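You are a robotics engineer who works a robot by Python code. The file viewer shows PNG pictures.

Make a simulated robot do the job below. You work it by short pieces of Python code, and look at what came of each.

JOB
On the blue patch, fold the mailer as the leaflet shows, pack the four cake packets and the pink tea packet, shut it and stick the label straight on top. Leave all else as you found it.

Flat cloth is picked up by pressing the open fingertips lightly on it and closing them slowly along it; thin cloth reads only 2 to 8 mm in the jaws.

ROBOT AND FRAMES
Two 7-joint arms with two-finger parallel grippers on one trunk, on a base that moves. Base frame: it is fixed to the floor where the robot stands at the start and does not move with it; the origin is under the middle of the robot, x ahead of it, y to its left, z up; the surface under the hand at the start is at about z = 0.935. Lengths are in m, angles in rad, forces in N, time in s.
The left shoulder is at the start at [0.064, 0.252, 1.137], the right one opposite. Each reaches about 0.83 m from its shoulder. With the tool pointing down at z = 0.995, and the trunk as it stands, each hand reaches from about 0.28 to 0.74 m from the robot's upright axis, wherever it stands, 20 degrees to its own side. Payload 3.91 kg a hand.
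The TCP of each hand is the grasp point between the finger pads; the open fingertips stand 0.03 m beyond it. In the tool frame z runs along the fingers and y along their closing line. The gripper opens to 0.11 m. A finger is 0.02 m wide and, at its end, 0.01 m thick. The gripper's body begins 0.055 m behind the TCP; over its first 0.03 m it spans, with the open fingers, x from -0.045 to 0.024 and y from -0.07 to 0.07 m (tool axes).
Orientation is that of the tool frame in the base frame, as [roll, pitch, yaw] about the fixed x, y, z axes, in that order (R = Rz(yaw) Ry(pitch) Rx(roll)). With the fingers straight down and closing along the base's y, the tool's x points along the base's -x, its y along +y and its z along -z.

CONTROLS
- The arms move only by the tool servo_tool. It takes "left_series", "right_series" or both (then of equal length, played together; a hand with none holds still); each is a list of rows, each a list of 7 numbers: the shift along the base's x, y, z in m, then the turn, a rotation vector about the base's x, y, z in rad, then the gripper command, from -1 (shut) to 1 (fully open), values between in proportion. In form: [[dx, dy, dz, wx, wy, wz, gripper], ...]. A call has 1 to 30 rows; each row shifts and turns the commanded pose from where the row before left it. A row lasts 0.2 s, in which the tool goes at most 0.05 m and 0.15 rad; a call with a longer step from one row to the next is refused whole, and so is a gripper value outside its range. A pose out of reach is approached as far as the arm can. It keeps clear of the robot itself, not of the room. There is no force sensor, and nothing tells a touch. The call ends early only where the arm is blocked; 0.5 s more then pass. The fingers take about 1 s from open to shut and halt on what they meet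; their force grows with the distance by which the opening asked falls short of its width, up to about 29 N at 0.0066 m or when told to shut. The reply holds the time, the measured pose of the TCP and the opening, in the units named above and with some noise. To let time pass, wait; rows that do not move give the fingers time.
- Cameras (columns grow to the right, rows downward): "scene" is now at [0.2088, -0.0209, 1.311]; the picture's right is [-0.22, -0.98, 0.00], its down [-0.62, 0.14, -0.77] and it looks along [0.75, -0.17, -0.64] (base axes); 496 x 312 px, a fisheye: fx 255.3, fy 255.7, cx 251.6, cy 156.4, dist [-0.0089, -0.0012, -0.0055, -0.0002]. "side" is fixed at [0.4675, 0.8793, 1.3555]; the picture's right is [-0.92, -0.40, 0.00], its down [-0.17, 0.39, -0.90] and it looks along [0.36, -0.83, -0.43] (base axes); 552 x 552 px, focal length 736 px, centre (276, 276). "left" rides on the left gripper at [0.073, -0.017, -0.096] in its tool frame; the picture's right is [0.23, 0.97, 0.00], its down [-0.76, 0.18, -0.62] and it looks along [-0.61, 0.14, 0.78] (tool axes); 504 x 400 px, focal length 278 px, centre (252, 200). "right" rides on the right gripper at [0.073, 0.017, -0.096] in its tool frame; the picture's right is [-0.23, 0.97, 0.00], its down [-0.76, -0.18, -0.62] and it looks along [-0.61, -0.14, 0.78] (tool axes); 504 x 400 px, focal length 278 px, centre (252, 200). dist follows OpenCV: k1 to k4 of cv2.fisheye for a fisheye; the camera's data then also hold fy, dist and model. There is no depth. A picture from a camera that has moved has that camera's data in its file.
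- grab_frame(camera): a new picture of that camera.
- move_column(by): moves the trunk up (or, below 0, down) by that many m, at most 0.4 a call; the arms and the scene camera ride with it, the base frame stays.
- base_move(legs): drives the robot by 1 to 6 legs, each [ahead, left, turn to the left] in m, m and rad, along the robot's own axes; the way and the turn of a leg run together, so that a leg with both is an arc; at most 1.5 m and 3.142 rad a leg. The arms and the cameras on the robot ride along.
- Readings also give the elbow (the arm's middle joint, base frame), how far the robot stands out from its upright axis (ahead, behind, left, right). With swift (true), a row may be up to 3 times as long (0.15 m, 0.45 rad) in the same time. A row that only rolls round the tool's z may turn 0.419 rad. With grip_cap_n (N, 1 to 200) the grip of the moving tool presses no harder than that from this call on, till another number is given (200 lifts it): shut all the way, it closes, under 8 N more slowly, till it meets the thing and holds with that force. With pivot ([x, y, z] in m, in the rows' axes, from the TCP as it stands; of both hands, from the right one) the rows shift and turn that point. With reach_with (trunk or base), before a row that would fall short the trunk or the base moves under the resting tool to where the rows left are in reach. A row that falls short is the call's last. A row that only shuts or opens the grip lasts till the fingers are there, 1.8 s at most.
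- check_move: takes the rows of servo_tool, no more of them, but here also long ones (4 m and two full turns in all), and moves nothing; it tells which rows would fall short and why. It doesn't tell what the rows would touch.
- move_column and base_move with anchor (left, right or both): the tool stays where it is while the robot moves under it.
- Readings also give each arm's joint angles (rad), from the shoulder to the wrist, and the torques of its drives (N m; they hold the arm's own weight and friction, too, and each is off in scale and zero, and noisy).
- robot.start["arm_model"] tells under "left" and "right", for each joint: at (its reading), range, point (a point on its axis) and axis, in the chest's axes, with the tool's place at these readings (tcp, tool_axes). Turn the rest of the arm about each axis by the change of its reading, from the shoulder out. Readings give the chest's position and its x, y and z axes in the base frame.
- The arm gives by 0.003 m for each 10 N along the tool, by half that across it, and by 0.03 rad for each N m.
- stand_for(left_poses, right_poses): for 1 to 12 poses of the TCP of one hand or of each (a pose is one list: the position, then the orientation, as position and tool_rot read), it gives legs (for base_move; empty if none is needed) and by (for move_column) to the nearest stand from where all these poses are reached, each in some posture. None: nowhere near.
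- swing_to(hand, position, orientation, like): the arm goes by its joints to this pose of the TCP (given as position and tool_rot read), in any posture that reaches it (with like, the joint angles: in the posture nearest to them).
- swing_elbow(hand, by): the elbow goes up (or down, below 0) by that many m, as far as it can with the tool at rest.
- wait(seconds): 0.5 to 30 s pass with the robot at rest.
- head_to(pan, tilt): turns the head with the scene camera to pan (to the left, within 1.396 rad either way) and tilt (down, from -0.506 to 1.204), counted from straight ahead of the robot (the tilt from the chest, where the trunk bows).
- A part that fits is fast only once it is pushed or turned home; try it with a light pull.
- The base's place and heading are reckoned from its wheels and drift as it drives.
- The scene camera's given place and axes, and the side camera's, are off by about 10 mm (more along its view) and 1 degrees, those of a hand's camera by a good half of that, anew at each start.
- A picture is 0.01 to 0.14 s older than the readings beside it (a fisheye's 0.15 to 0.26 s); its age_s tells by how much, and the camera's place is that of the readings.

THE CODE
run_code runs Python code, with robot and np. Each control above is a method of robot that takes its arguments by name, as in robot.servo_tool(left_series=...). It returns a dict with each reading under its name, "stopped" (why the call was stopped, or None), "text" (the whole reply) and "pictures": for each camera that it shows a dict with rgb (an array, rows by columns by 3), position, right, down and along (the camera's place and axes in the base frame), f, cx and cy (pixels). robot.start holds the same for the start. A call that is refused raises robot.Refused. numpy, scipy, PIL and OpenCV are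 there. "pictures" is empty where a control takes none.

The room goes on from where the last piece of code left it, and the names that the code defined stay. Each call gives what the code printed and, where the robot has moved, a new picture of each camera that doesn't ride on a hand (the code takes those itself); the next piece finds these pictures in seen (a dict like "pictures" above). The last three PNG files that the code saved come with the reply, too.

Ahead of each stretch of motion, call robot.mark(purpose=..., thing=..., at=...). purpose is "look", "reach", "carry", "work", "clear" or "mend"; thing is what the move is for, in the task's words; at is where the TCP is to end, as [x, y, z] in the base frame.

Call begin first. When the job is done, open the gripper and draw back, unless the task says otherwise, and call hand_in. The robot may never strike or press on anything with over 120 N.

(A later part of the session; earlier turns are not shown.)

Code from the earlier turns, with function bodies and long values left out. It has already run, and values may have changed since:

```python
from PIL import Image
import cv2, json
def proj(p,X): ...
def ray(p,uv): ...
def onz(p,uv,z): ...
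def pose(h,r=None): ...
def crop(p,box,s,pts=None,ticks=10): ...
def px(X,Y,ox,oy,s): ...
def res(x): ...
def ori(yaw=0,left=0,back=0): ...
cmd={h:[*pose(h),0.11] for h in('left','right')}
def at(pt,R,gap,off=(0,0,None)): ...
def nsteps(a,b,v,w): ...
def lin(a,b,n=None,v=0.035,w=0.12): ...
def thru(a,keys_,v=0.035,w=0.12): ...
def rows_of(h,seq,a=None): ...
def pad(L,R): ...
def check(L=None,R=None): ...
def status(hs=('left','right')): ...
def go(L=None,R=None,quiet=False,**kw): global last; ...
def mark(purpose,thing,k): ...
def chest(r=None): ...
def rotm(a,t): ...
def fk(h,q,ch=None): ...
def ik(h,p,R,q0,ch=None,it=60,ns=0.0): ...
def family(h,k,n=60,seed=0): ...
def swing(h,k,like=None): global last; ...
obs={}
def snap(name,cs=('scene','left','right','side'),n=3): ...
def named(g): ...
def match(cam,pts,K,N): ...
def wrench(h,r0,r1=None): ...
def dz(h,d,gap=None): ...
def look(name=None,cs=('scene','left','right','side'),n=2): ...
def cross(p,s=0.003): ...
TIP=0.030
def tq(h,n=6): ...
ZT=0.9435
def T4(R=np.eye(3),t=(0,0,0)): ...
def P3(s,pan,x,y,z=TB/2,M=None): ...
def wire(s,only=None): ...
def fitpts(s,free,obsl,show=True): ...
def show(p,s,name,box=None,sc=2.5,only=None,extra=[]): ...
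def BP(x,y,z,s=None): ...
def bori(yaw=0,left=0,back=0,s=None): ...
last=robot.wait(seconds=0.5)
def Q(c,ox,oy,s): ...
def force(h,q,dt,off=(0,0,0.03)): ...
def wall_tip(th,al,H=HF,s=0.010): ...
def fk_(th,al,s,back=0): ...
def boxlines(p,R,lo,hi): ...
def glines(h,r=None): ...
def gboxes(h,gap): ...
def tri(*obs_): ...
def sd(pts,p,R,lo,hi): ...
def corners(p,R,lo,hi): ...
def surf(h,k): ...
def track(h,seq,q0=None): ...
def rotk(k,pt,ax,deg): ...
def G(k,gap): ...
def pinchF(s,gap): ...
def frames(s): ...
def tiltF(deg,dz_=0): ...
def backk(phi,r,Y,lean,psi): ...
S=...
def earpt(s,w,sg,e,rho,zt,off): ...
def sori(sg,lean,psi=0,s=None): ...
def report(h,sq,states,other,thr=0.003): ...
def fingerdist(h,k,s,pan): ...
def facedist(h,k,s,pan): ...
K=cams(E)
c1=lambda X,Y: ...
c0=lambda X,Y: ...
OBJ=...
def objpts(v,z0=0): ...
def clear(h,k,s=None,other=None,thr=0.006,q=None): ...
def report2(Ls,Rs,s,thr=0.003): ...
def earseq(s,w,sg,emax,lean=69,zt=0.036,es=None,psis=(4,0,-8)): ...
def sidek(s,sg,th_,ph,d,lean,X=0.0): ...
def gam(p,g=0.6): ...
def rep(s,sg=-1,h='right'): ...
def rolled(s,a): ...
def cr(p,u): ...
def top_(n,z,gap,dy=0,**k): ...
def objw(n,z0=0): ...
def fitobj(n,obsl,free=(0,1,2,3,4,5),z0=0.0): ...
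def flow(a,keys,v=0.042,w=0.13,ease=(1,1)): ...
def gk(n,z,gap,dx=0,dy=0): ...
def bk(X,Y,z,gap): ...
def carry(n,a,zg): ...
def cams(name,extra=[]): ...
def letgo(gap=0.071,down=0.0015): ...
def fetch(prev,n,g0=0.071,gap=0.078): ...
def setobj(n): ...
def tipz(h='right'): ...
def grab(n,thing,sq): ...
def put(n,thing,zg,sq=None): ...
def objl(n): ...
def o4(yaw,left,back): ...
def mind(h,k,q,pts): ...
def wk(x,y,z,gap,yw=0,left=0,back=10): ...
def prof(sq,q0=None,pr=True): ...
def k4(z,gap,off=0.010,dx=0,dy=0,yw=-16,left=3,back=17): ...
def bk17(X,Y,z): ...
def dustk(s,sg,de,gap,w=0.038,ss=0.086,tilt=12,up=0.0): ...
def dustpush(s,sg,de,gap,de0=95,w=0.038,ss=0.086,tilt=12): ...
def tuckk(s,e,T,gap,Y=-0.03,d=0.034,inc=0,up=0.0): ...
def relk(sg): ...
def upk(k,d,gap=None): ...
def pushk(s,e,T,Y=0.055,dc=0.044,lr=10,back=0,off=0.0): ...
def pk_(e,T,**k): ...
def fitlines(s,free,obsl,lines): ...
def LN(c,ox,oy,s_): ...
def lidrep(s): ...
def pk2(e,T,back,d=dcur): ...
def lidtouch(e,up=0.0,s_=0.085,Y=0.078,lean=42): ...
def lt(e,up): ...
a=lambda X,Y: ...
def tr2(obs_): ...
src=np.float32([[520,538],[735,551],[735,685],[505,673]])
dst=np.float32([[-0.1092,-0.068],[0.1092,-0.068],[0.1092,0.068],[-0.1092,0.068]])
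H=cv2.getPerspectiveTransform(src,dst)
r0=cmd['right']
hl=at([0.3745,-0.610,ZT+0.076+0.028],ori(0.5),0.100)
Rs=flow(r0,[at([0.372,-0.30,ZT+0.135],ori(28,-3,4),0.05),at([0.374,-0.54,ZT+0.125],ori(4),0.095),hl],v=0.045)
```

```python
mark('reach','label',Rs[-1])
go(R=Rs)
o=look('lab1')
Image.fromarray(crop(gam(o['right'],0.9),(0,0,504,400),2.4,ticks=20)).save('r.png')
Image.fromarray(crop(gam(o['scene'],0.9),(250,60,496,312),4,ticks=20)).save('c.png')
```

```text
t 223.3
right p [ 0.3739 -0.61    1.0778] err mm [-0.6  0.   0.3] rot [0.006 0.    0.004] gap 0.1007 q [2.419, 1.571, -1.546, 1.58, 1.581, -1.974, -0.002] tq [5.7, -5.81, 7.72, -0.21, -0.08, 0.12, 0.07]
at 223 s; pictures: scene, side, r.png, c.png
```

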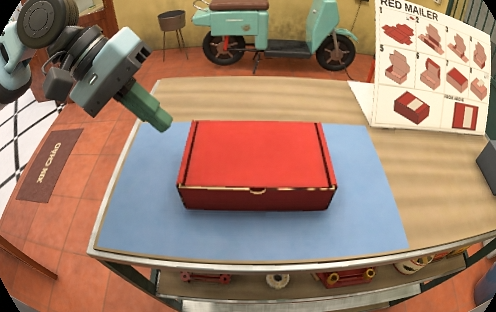

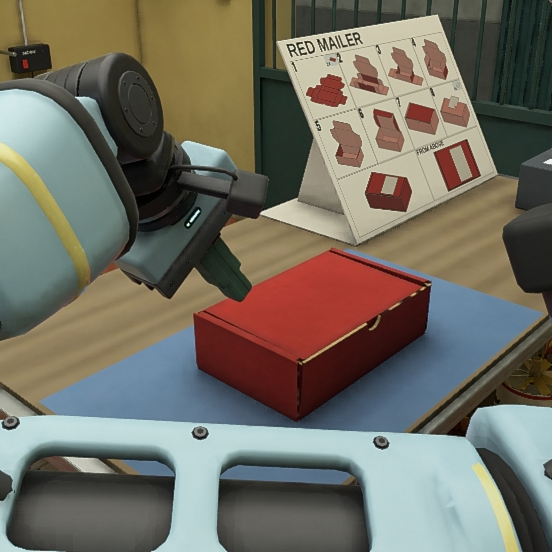

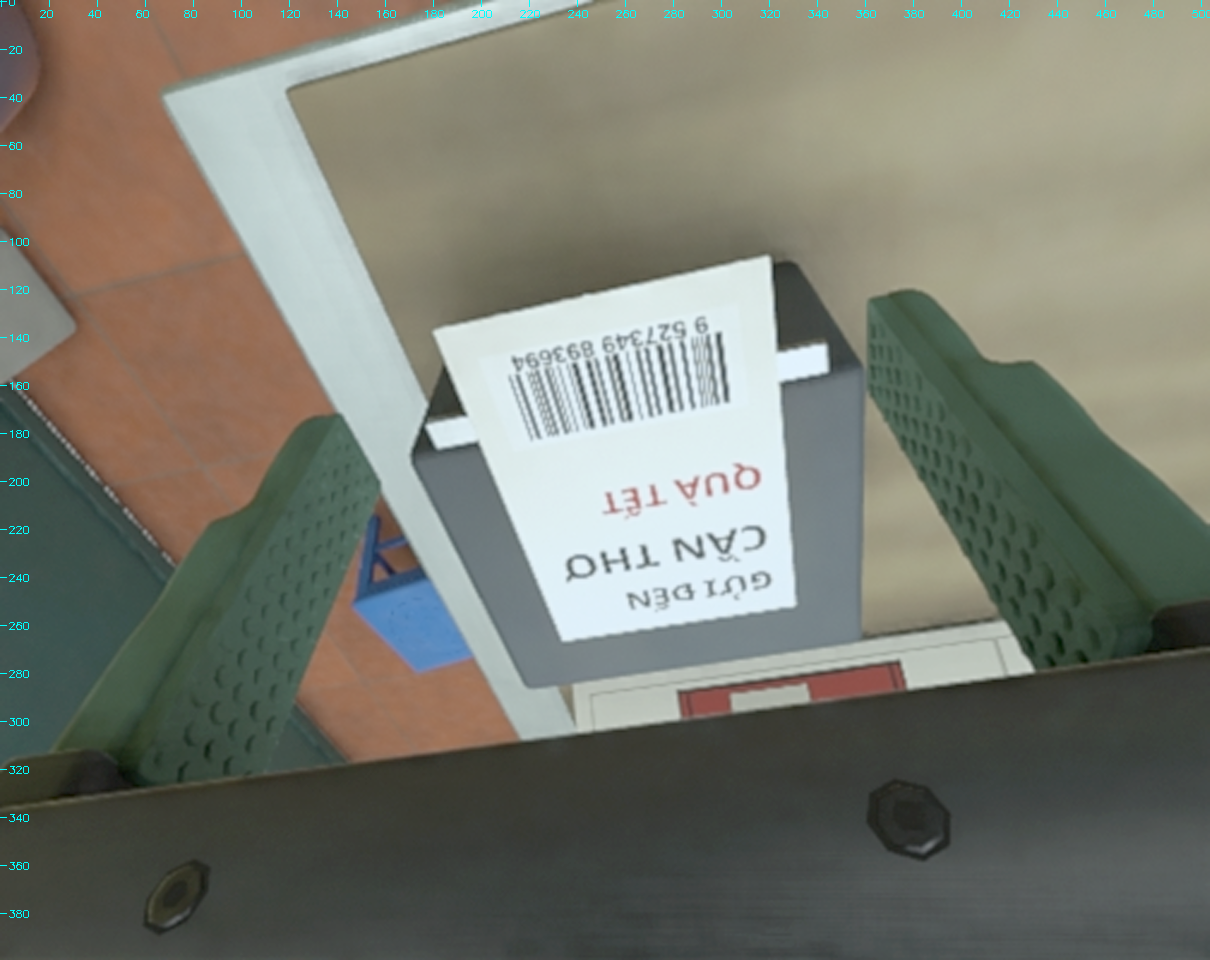

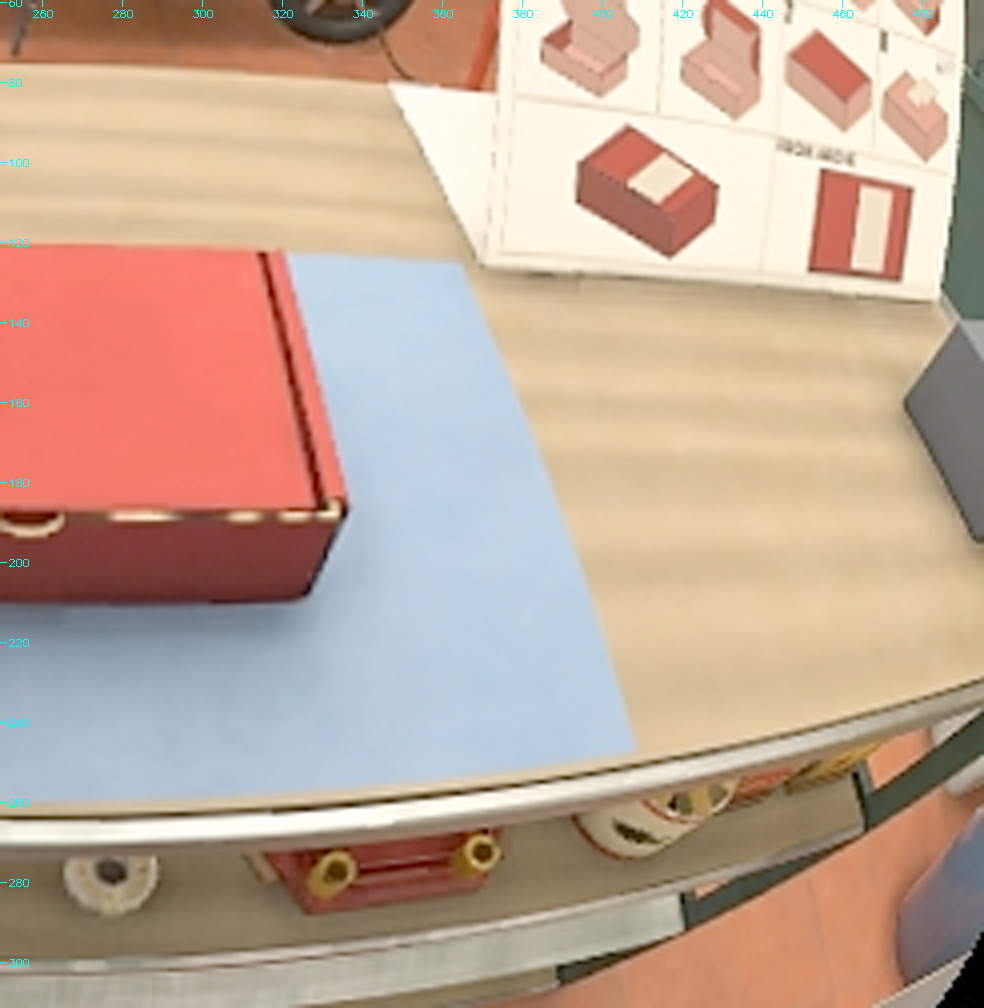

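```python
c=obs['lab1']['right']
Image.fromarray(crop(c,(160,90,370,300),5.5,ticks=10)).save('r.png')
print(c['position'],c['along'])
uv=[(180,137),(320.3,106),(331,252),(233,266.5)]
for z in (0.07,0.073,0.076,0.079):
    P=np.array([onz(c,u,ZT+z) for u in uv]);print(z,np.round(P[:,:2],4).tolist(),np.round([np.linalg.norm(P[i]-P[(i+1)%4]) for i in range(4)],4))
print(OBJ); print(list(K.keys())); print(list(obs.keys())[-12:])
```

```text
[ 0.30533978 -0.59736801  1.16158015] [ 0.60680297 -0.1202976  -0.78569628]
0.07 [[0.3655, -0.6502], [0.3654, -0.5704], [0.4858, -0.57], [0.4848, -0.6506]] [0.0798 0.1205 0.0807 0.1193]
0.073 [[0.3643, -0.6492], [0.3642, -0.571], [0.4822, -0.5705], [0.4812, -0.6496]] [0.0782 0.118  0.079  0.1169]
0.076 [[0.3631, -0.6481], [0.3629, -0.5715], [0.4785, -0.5711], [0.4776, -0.6485]] [0.0765 0.1156 0.0774 0.1145]
0.079 [[0.3618, -0.647], [0.3617, -0.5721], [0.4749, -0.5716], [0.4739, -0.6474]] [0.0749 0.1131 0.0758 0.1121]
{'printer': [0.452, -0.61, 0, 0.11, 0.12, 0.076]}
['C1', 'L1', 'R1', 'S0', 'C0', 'L0', 'S1', 'R2', 'R3', 'L3', 'C3', 'S3', 'R0']
['q5', 'q6', 'q7', 'q8', 'q9', 'q10', 'q11', 'q12', 'q13', 'q14', 'q15', 'lab1']
at 223 s; pictures: r.png
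```

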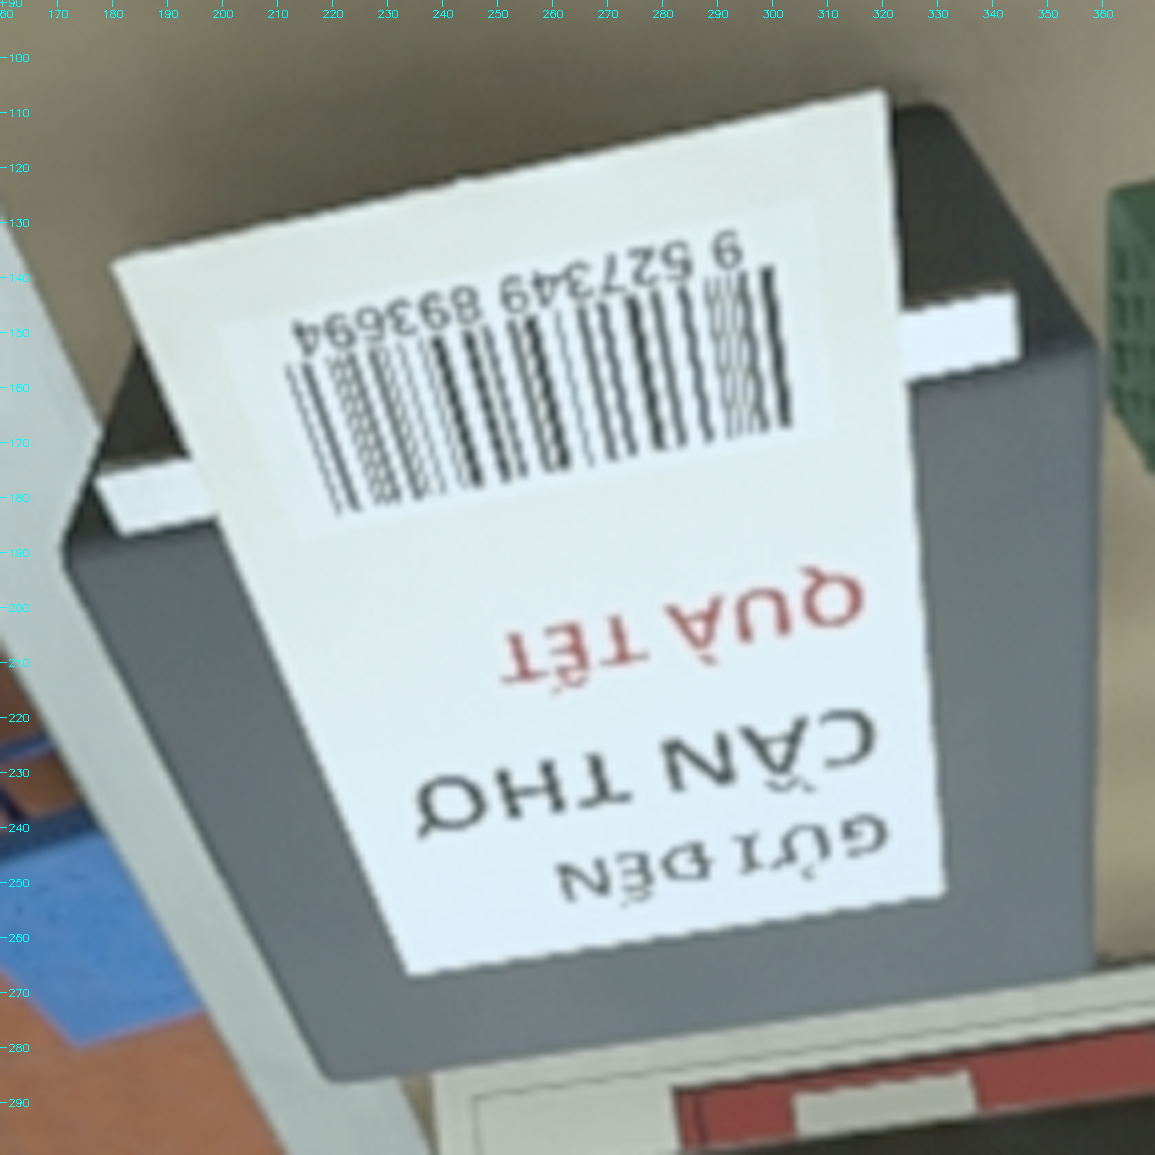

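```python
b=onz(c,(332,108.3),ZT);print('foot',b)
for z in (0.066,0.068,0.07,0.072,0.074,0.076):
    print(z,np.round(onz(c,(359.2,153),ZT+z),4),np.round(onz(c,(170.7,189),ZT+z),4),'bar',np.round(onz(c,(344,142),ZT+z),4),np.round(onz(c,(176.5,177),ZT+z),4))
for k in ('R0','C0'):
    p=K[k];print(k,p['position'],p['along'],[np.round(proj(p,np.array([[x,y,ZT+0.074]])),1) for x,y in ((0.364,-0.649),(0.364,-0.571),(0.481,-0.571),(0.481,-0.649))])
```

```text
foot [ 0.39768784 -0.54873078  0.9435    ]
0.066 [ 0.4019 -0.5481  1.0095] [ 0.4011 -0.6717  1.0095] bar [ 0.3921 -0.5572  1.0095] [ 0.393  -0.6643  1.0095]
0.068 [ 0.4006 -0.5488  1.0115] [ 0.3999 -0.6707  1.0115] bar [ 0.391  -0.5578  1.0115] [ 0.3919 -0.6634  1.0115]
0.07 [ 0.3993 -0.5494  1.0135] [ 0.3986 -0.6697  1.0135] bar [ 0.3899 -0.5583  1.0135] [ 0.3907 -0.6625  1.0135]
0.072 [ 0.3981 -0.5501  1.0155] [ 0.3974 -0.6687  1.0155] bar [ 0.3887 -0.5588  1.0155] [ 0.3895 -0.6616  1.0155]
0.074 [ 0.3968 -0.5507  1.0175] [ 0.3961 -0.6678  1.0175] bar [ 0.3876 -0.5593  1.0175] [ 0.3884 -0.6608  1.0175]
0.076 [ 0.3955 -0.5514  1.0195] [ 0.3948 -0.6668  1.0195] bar [ 0.3864 -0.5599  1.0195] [ 0.3872 -0.6599  1.0195]
R0 [ 0.36773391 -0.59180561  1.22460488] [ 0.61704774  0.0687927  -0.78391303] [array([[146.9, -41.5]]), array([[284.2, -24.2]]), array([[260.8, 153.9]]), array([[166.4, 146.3]])]
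C0 [ 0.10162755 -0.41966336  1.3006086 ] [ 0.77349053  0.08245618 -0.62842134] [array([[405.9, 202.4]]), array([[364.7, 200.7]]), array([[352. , 154.5]]), array([[387.8, 157.8]])]
at 223 s; pictures: none, as the robot has not moved
```

```python
gl=at((0.3748,-0.6102,ZT+0.0665),ori(0),0.092)
mark('reach','label',gl)
go(R=lin(cmd['right'],gl,3))
o=look('lab2',cs=('right',),n=3)
c2=o['right']
Image.fromarray(crop(c2,(100,50,420,300),3.7,ticks=10)).save('r.png')
print(tipz('right'), pose('right'))
```

```text
t 224.6
right p [ 0.3738 -0.6096  1.0404] err mm [-1.   0.6  0.4] rot [ 0.005  0.001 -0.002] gap 0.0923 q [2.351, 1.606, -1.581, 1.62, 1.578, -1.871, 0.017] tq [5.69, -5.51, 8.04, -0.56, -0.03, 0.06, 0.01]
[ 0.37380154 -0.60941462  1.01040033] (array([ 0.37383125, -0.60955246,  1.0404    ]), array([[-9.99997310e-01,  2.09722262e-03, -9.90376305e-04],
       [ 2.09265102e-03,  9.99987255e-01,  4.59472002e-03],
       [ 9.99999833e-04,  4.59263515e-03, -9.99988954e-01]]))
at 225 s; pictures: scene, side, r.png
```

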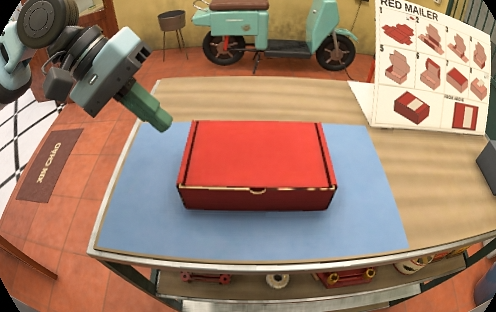

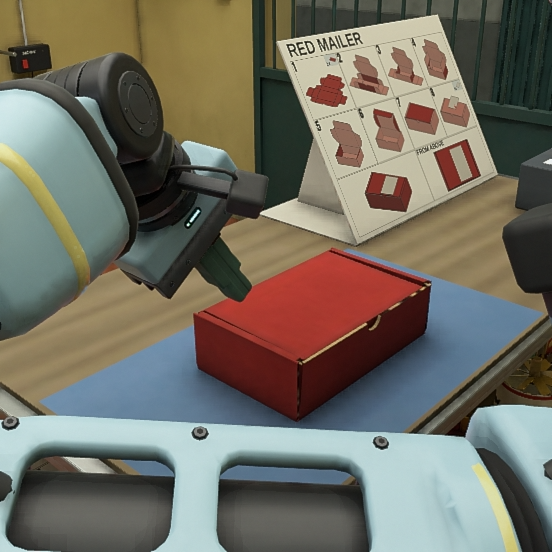

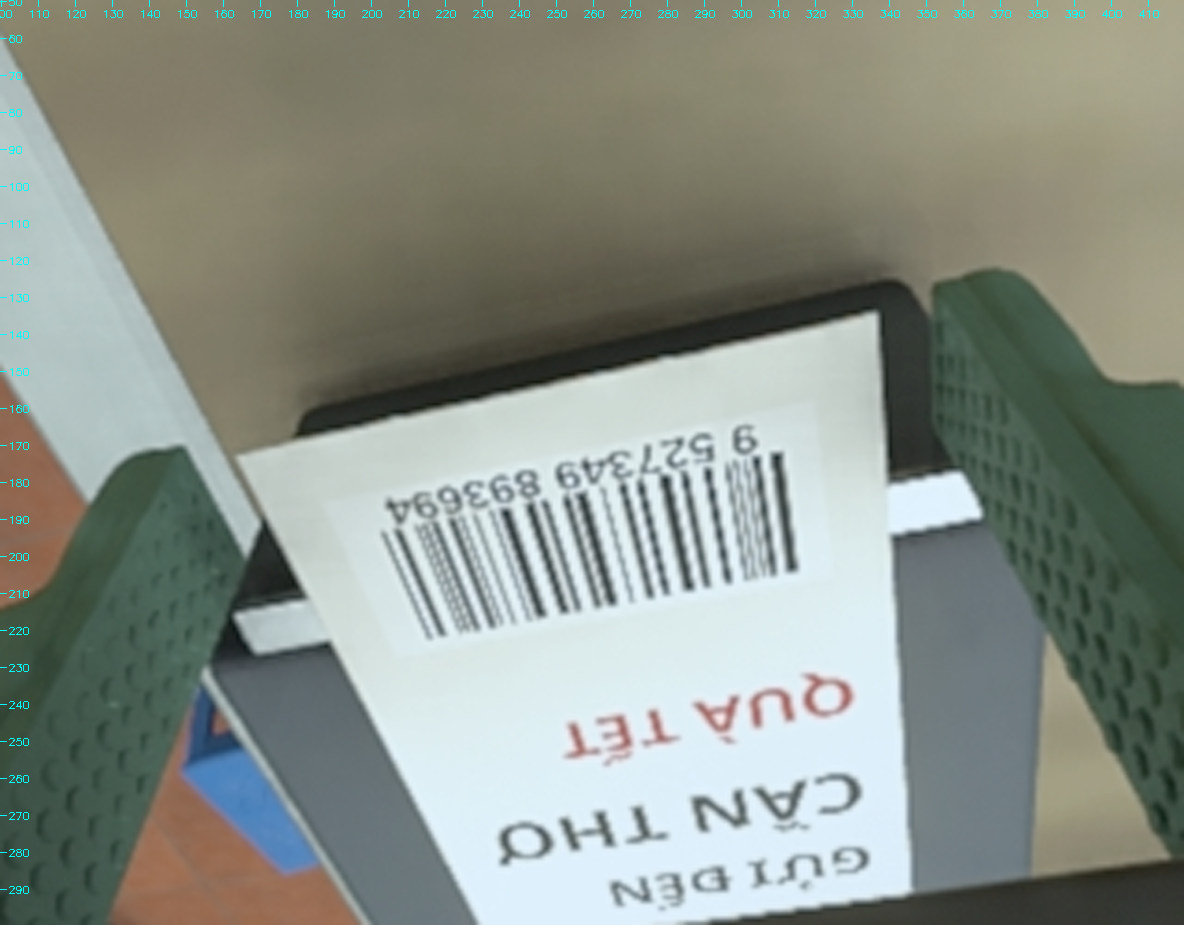

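```python
A=tri((c,(180,137)),(c2,(163.3,172.4)));B_=tri((c,(320.3,106)),(c2,(336.7,133.6)))
print(A-[0,0,ZT],B_-[0,0,ZT],np.linalg.norm(A-B_))
from scipy.ndimage import map_coordinates
def ortho(cam,z,xs,ys):
    X,Y=np.meshgrid(xs,ys,indexing='ij');P=np.stack([X.ravel(),Y.ravel(),np.full(X.size,z)],1);u=proj(cam,P)
    g=np.asarray(cam['rgb'],float).mean(2);return map_coordinates(g,[u[:,1],u[:,0]],order=1).reshape(X.shape)
xs=np.arange(0.36,0.45,0.0004);ys=np.arange(-0.652,-0.568,0.0004)
for z in np.arange(0.066,0.080,0.001):
    a=ortho(c,ZT+z,xs,ys);b=ortho(c2,ZT+z,xs,ys)
    W=np.eye(2,3,dtype=np.float32)
    try:
        cc,W=cv2.findTransformECC(a.astype(np.float32),b.astype(np.float32),W,cv2.MOTION_AFFINE);print(round(z,3),round(np.corrcoef(a.ravel(),b.ravel())[0,1],3),round(cc,3),np.round(W,3).tolist())
    except Exception as e: print(z,'x')
p,R=pose('right')
for uv_ in ((149.5,170.8),(352,126.5)):
    print('finger corner',[np.round(onz(c2,uv_,p[2]-TIP+d)-[0,0,ZT],4) for d in (0,)])
```

```text
[ 0.36108171 -0.64616633  0.08113835] [ 0.36131647 -0.57253533  0.08019103] 0.07363746005320125
0.066 0.723 0.98 [[1.0260000228881836, 0.0010000000474974513, -5.241000175476074], [0.0020000000949949026, 1.0240000486373901, 5.076000213623047]]
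0.067 0.718 0.982 [[1.0240000486373901, 0.0010000000474974513, -4.8979997634887695], [0.0020000000949949026, 1.0219999551773071, 4.836999893188477]]
0.068 0.709 0.979 [[1.0219999551773071, 0.0010000000474974513, -4.571000099182129], [0.0020000000949949026, 1.0199999809265137, 4.557000160217285]]
0.069 0.706 0.978 [[1.0199999809265137, 0.0010000000474974513, -4.223999977111816], [0.0020000000949949026, 1.0180000066757202, 4.304999828338623]]
0.07 0.715 0.98 [[1.0180000066757202, 0.0, -3.822000026702881], [0.0010000000474974513, 1.0169999599456787, 4.053999900817871]]
0.071 0.731 0.979 [[1.0160000324249268, -0.0, -3.4230000972747803], [0.0020000000949949026, 1.0149999856948853, 3.734999895095825]]
0.072 0.75 0.978 [[1.0140000581741333, -0.0010000000474974513, -3.066999912261963], [0.0020000000949949026, 1.0119999647140503, 3.4649999141693115]]
0.073 0.771 0.978 [[1.0110000371932983, -0.0010000000474974513, -2.6480000019073486], [0.0020000000949949026, 1.0099999904632568, 3.2279999256134033]]
0.074 0.792 0.977 [[1.0080000162124634, -0.0010000000474974513, -2.1740000247955322], [0.0020000000949949026, 1.0069999694824219, 2.9860000610351562]]
0.075 0.815 0.976 [[1.0049999952316284, -0.0010000000474974513, -1.7599999904632568], [0.0020000000949949026, 1.003999948501587, 2.7260000705718994]]
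0.076 0.839 0.974 [[1.003000020980835, -0.0010000000474974513, -1.3760000467300415], [0.0020000000949949026, 1.0019999742507935, 2.4630000591278076]]
0.077 0.864 0.972 [[1.0, -0.0010000000474974513, -0.9660000205039978], [0.0020000000949949026, 0.9990000128746033, 2.203000068664551]]
0.078 0.888 0.97 [[0.9980000257492065, -0.0010000000474974513, -0.5370000004768372], [0.0020000000949949026, 0.9959999918937683, 1.906999945640564]]
0.079 0.908 0.969 [[0.9950000047683716, -0.0010000000474974513, -0.1550000011920929], [0.0020000000949949026, 0.9940000176429749, 1.6119999885559082]]
finger corner [array([ 0.3663, -0.6592,  0.0669])]
finger corner [array([ 0.3666, -0.5631,  0.0669])]
at 225 s; pictures: none, as the robot has not moved
```

```python
g1=at((0.3752,-0.6088,ZT+0.068),ori(0),0.082)
go(R=[g1,G(g1,0.0775),G(g1,0.0735),G(g1,0.0735)])
o=look('lab3',cs=('right',),n=3)
c3=o['right']
Image.fromarray(crop(c3,(100,50,420,300),3.7,ticks=10)).save('r.png')
print(tipz('right'),last['right_finger_gap'])
```

```text
t 225.5
right p [ 0.3751 -0.6088  1.0423] err mm [-0.1 -0.   0.8] rot [ 0.003  0.001 -0.   ] gap 0.0753 q [2.351, 1.606, -1.578, 1.625, 1.578, -1.876, 0.021] tq [5.52, -5.33, 8.29, -0.5, 0.14, 0.08, 0.0]
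[ 0.37502368 -0.60872924  1.01230012] 0.0753
at 226 s; pictures: scene, side, r.png
```

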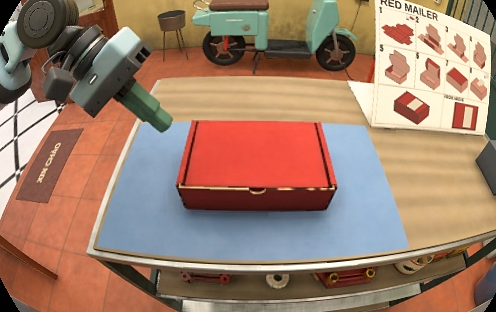

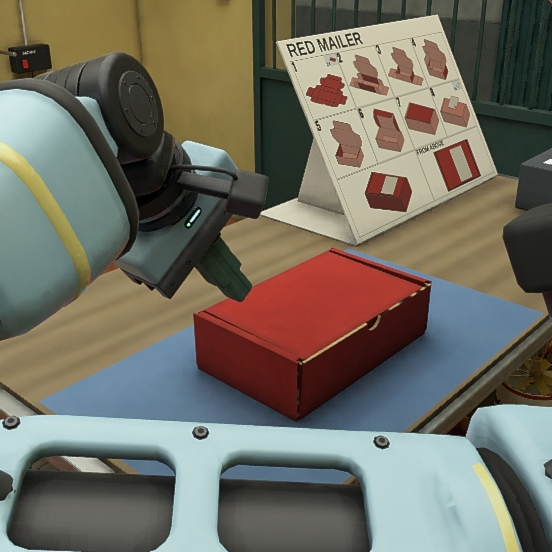

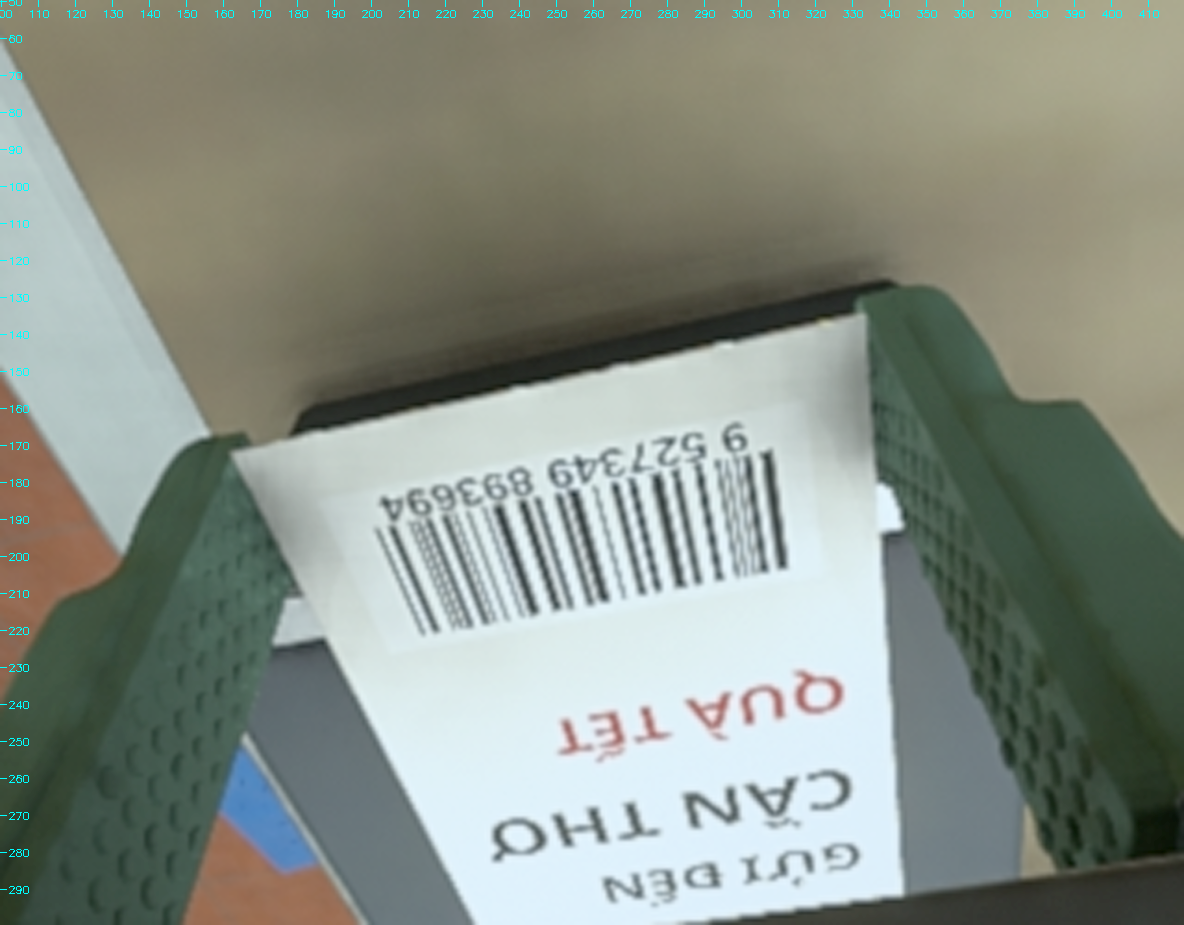

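```python
g2=at((0.3752-0.006,-0.6088,ZT+0.068+0.007),ori(0),0.0735)
mark('work','label',g2)
go(R=lin(cmd['right'],g2,2))
o=look('lab4',cs=('right',),n=3)
c4=o['right']
Image.fromarray(crop(c4,(100,50,420,300),3.7,ticks=10)).save('r.png')
print(tipz('right'),last['right_finger_gap'])
```

```text
t 226.2
right p [ 0.3682 -0.6082  1.0496] err mm [-1.   0.6  1.1] rot [ 0.003 -0.    -0.002] gap 0.0752 q [2.36, 1.618, -1.562, 1.637, 1.58, -1.899, 0.023] tq [5.64, -5.26, 7.97, -0.25, 0.03, 0.02, 0.02]
[ 0.36818265 -0.60816645  1.0196001 ] 0.0752
at 226 s; pictures: scene, side, r.png
```

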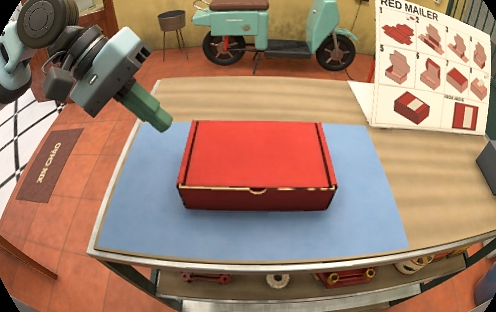

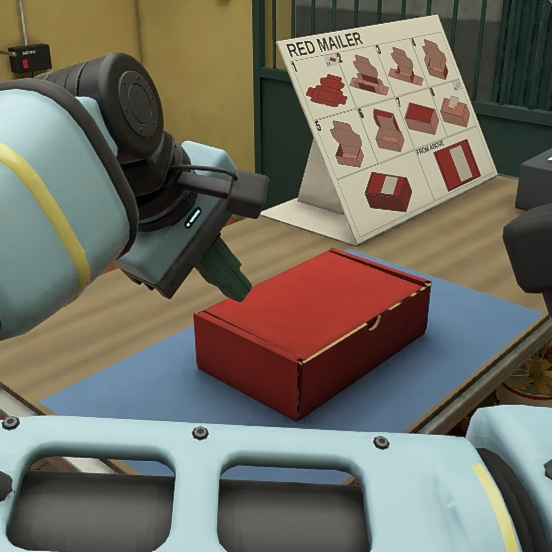

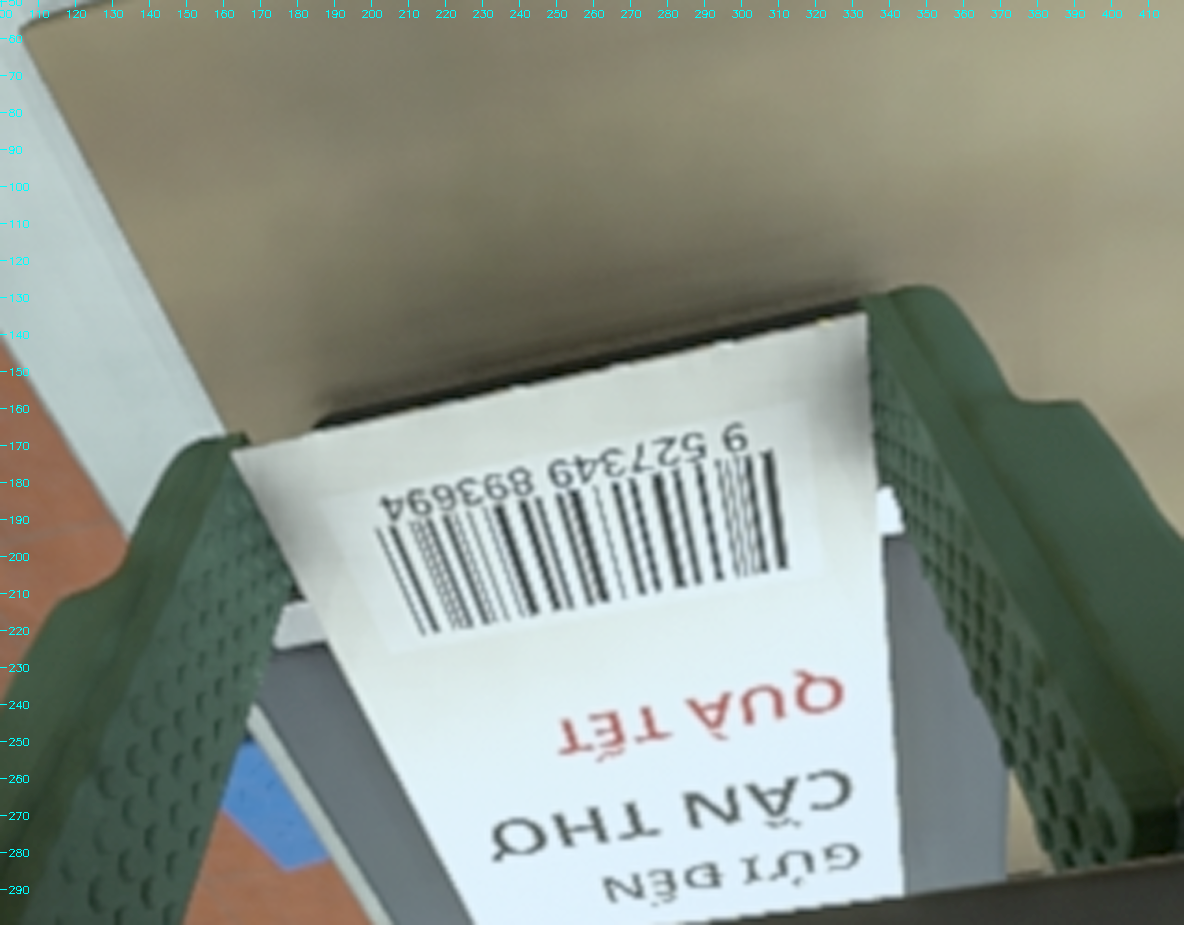

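```python
o=look('lab5',cs=('left','side','scene'),n=3)
show(o['left'],S,'l.png',sc=2.4)
Image.fromarray(crop(o['scene'],(165,105,350,220),6.5,ticks=10)).save('c.png')
Image.fromarray(crop(o['side'],(180,230,450,430),4.4,ticks=10)).save('s.png')
hv=at((0.418,-0.0245,ZT+0.088),ori(-0.5),0.0735)
k1=at((0.366,-0.595,ZT+0.100),ori(0),0.0735)
k2=at((0.385,-0.40,ZT+0.118),ori(0),0.0735)
k3=at((0.414,-0.10,ZT+0.108),ori(-0.4),0.0735)
Rs=flow(cmd['right'],[k1,k2,k3,hv],v=0.04)
print(len(Rs));check(R=Rs)
report('right',Rs,[S]*len(Rs),cmd['left'])
```

```text
17
CHECK: every row is in reach
[-0.098 -0.598  0.095] [ 2.39  1.61 -1.53  1.65  1.59 -1.95  0.05]  
[-0.098 -0.572  0.106] [ 2.4   1.6  -1.52  1.72  1.63 -1.98  0.14]  
[-0.095 -0.537  0.111] [ 2.41  1.57 -1.51  1.81  1.68 -1.98  0.26]  
[-0.091 -0.496  0.115] [ 2.41  1.53 -1.51  1.9   1.74 -1.97  0.41]  
[-0.086 -0.452  0.117] [ 2.41  1.47 -1.51  1.98  1.79 -1.95  0.55]  
[-0.081 -0.41   0.118] [ 2.41  1.4  -1.51  2.04  1.83 -1.92  0.69]  
[-0.077 -0.371  0.118] [ 2.41  1.32 -1.51  2.08  1.87 -1.89  0.82]  
[-0.073 -0.333  0.118] [ 2.4   1.23 -1.51  2.11  1.89 -1.85  0.94]  
[-0.069 -0.294  0.117] [ 2.4   1.13 -1.51  2.13  1.91 -1.81  1.05]  
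[-0.065 -0.255  0.116] [ 2.4   1.02 -1.51  2.12  1.93 -1.77  1.15]  
[-0.061 -0.216  0.114] [ 2.39  0.91 -1.52  2.11  1.93 -1.74  1.24]  
[-0.057 -0.178  0.113] [ 2.39  0.79 -1.52  2.08  1.93 -1.71  1.32]  
[-0.054 -0.139  0.111] [ 2.39  0.68 -1.53  2.03  1.93 -1.68  1.39]  
[-0.051 -0.101  0.108] [ 2.38  0.56 -1.54  1.98  1.92 -1.65  1.44]  
[-0.049 -0.063  0.101] [ 2.37  0.45 -1.55  1.92  1.91 -1.63  1.49]  
[-0.047 -0.035  0.092] [ 2.36  0.37 -1.56  1.87  1.89 -1.6   1.52]  
[-0.047 -0.022  0.088] [ 2.35  0.33 -1.56  1.84  1.88 -1.59  1.53]
at 226 s; pictures: scene, side, l.png, c.png, s.png
```

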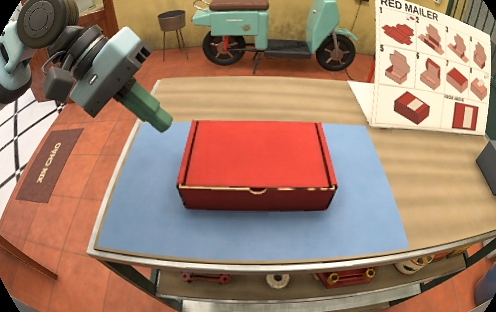

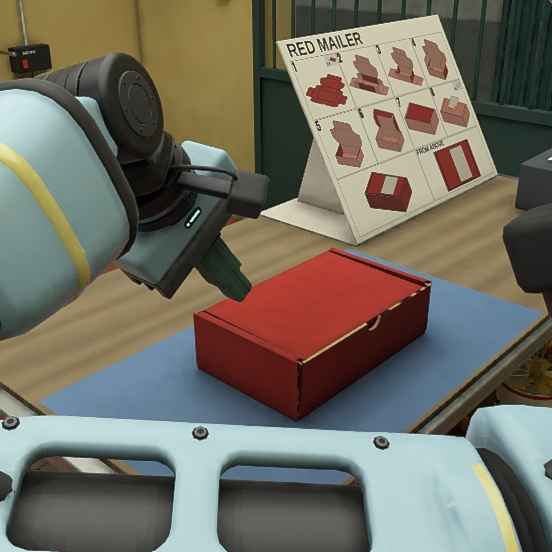

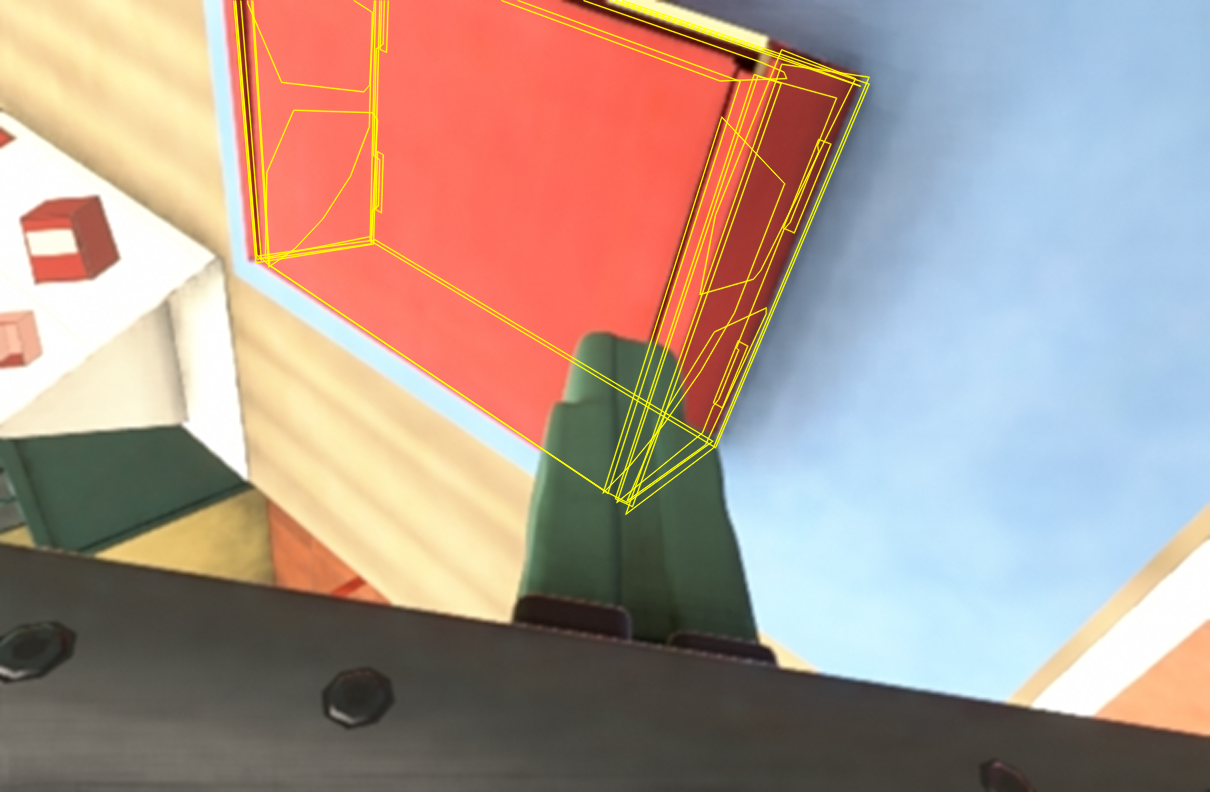

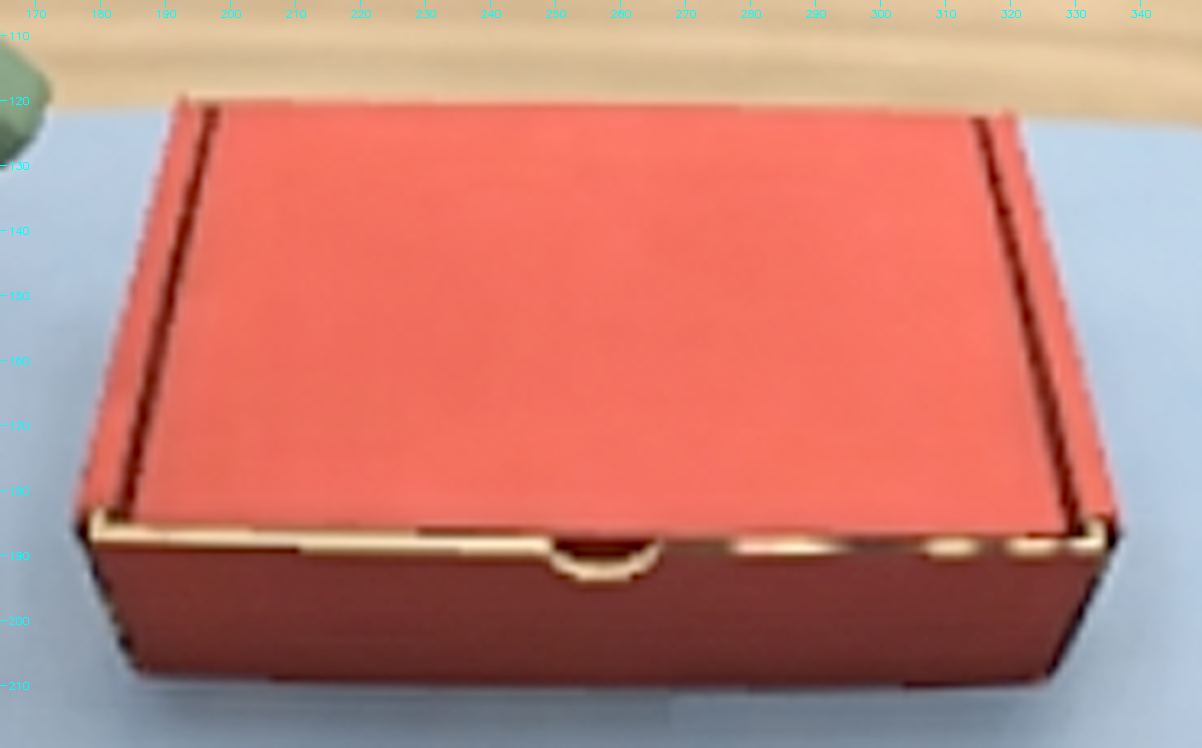

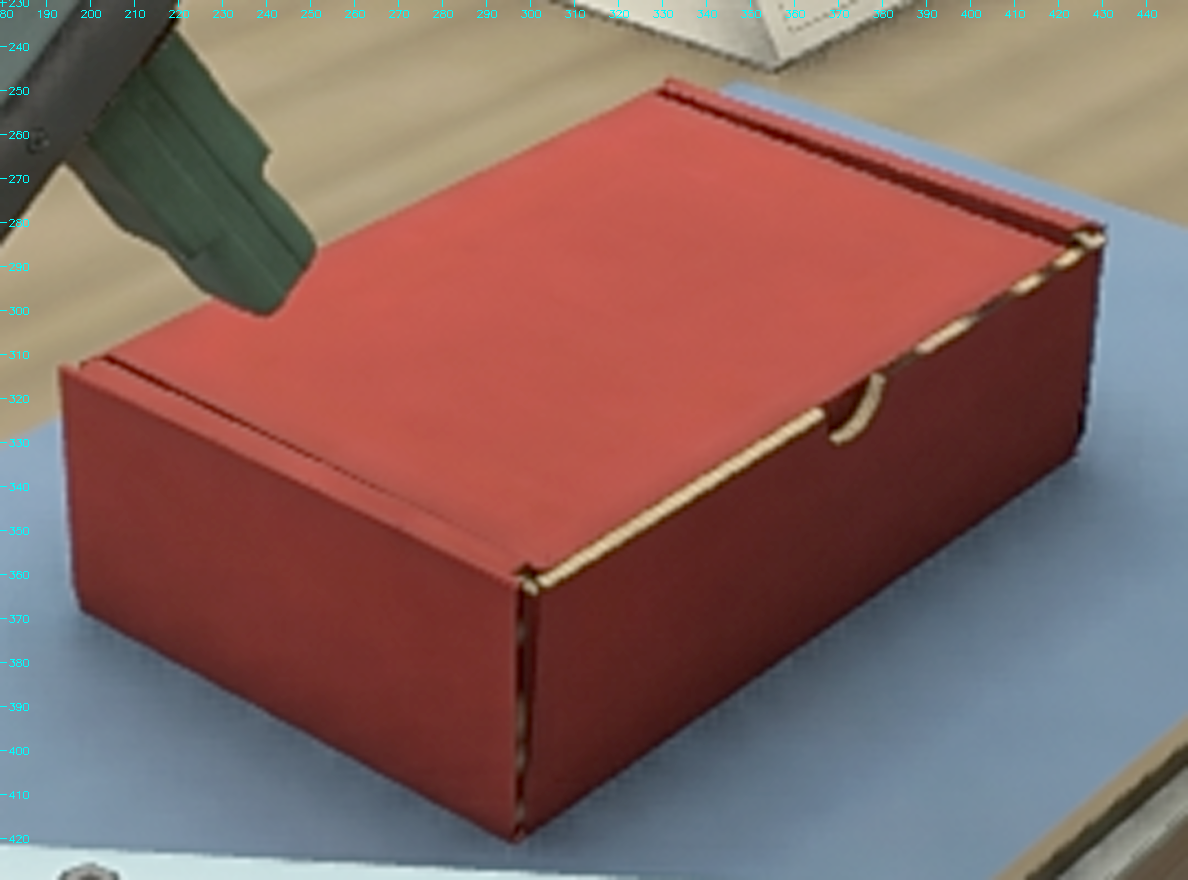

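```python
o=look('lab6',cs=('side',),n=6)
Image.fromarray(crop(o['side'],(355,75,495,220),8,ticks=10)).save('s.png')
Image.fromarray(crop(obs['lab5']['scene'],(385,70,492,135),11,ticks=10)).save('c.png')
```

```text
at 226 s; pictures: s.png, c.png
```

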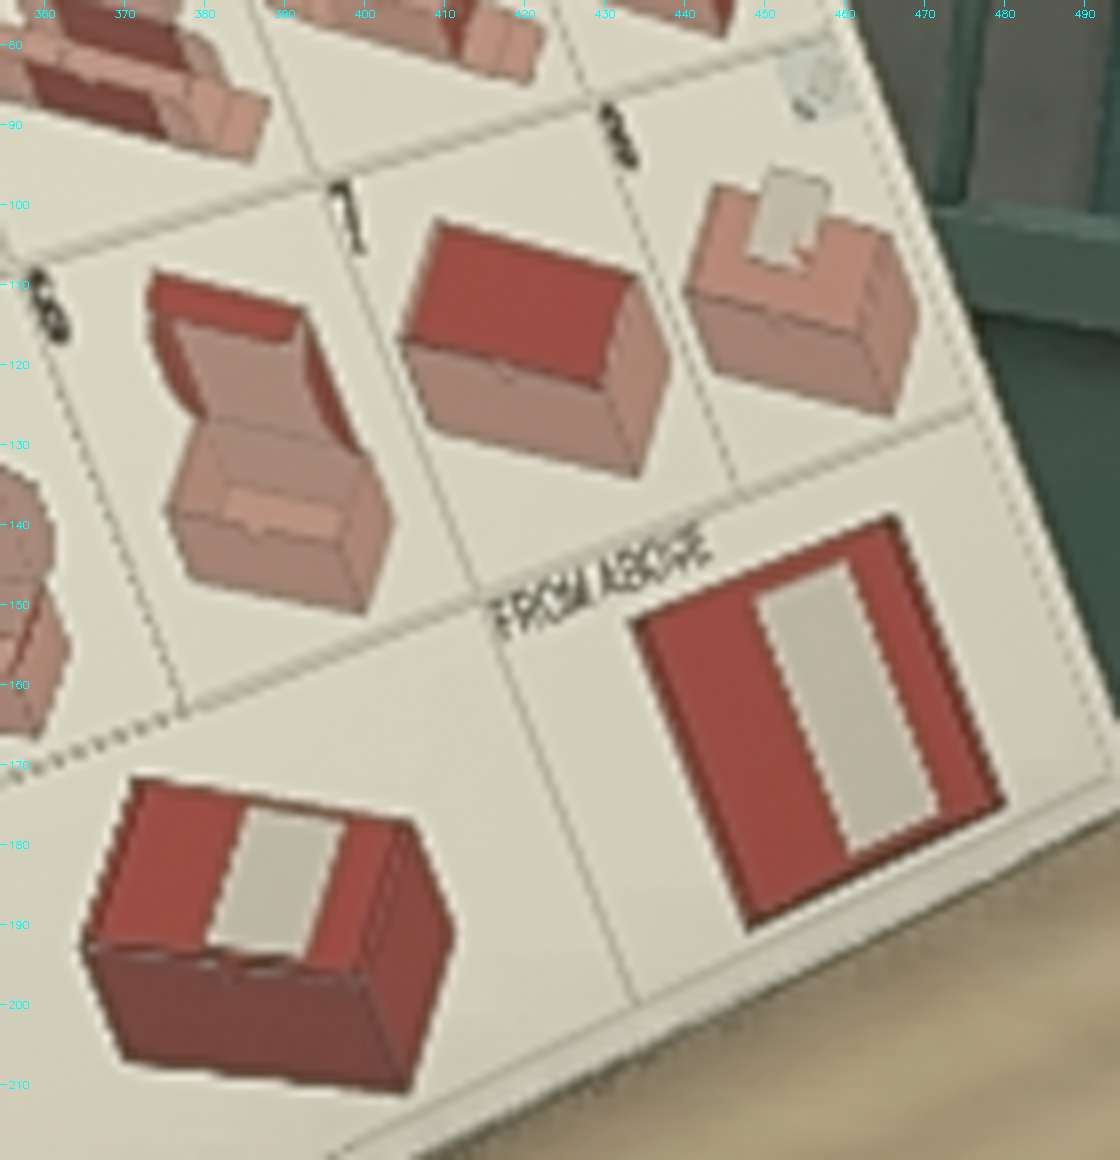

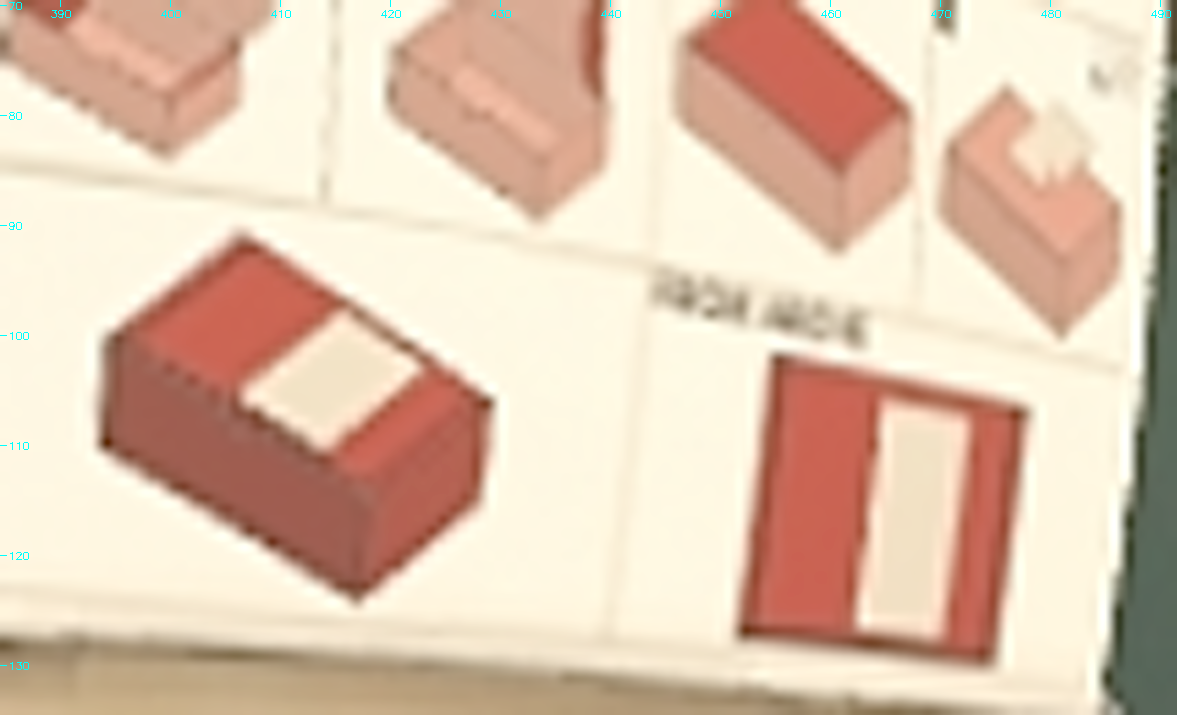

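```python
H=cv2.getPerspectiveTransform(np.float32([[630,620],[894,511],[1008,803],[748,935]]),np.float32([[.069,.109],[.069,-.109],[-.069,-.109],[-.069,.109]]))
q=cv2.perspectiveTransform(np.float32([[[753,598],[846,560],[940,810],[849,855]]]),H)[0];print(np.round(q,4),q.mean(0))
mark('carry','label',Rs[-1])
go(R=Rs)
o=look('lab7',n=3)
show(o['right'],S,'r.png',sc=2.4)
Image.fromarray(crop(o['left'],(60,0,400,260),3.5,ticks=20)).save('l.png')
Image.fromarray(crop(o['side'],(180,200,480,430),4,ticks=10)).save('s.png')
```

```text
[[ 0.0576  0.0189]
 [ 0.0571 -0.0587]
 [-0.0585 -0.0567]
 [-0.0583  0.0203]] [-0.00050265 -0.01903353]
t 230.1
right p [ 0.4179 -0.0227  1.0637] err mm [-0.1  1.8  2.2] rot [-0.003  0.001 -0.001] gap 0.0752 q [2.351, 0.323, -1.564, 1.833, 1.887, -1.599, 1.527] tq [15.12, 1.0, 8.08, -2.37, -0.08, 0.16, 0.08]
at 230 s; pictures: scene, side, r.png, l.png, s.png
```

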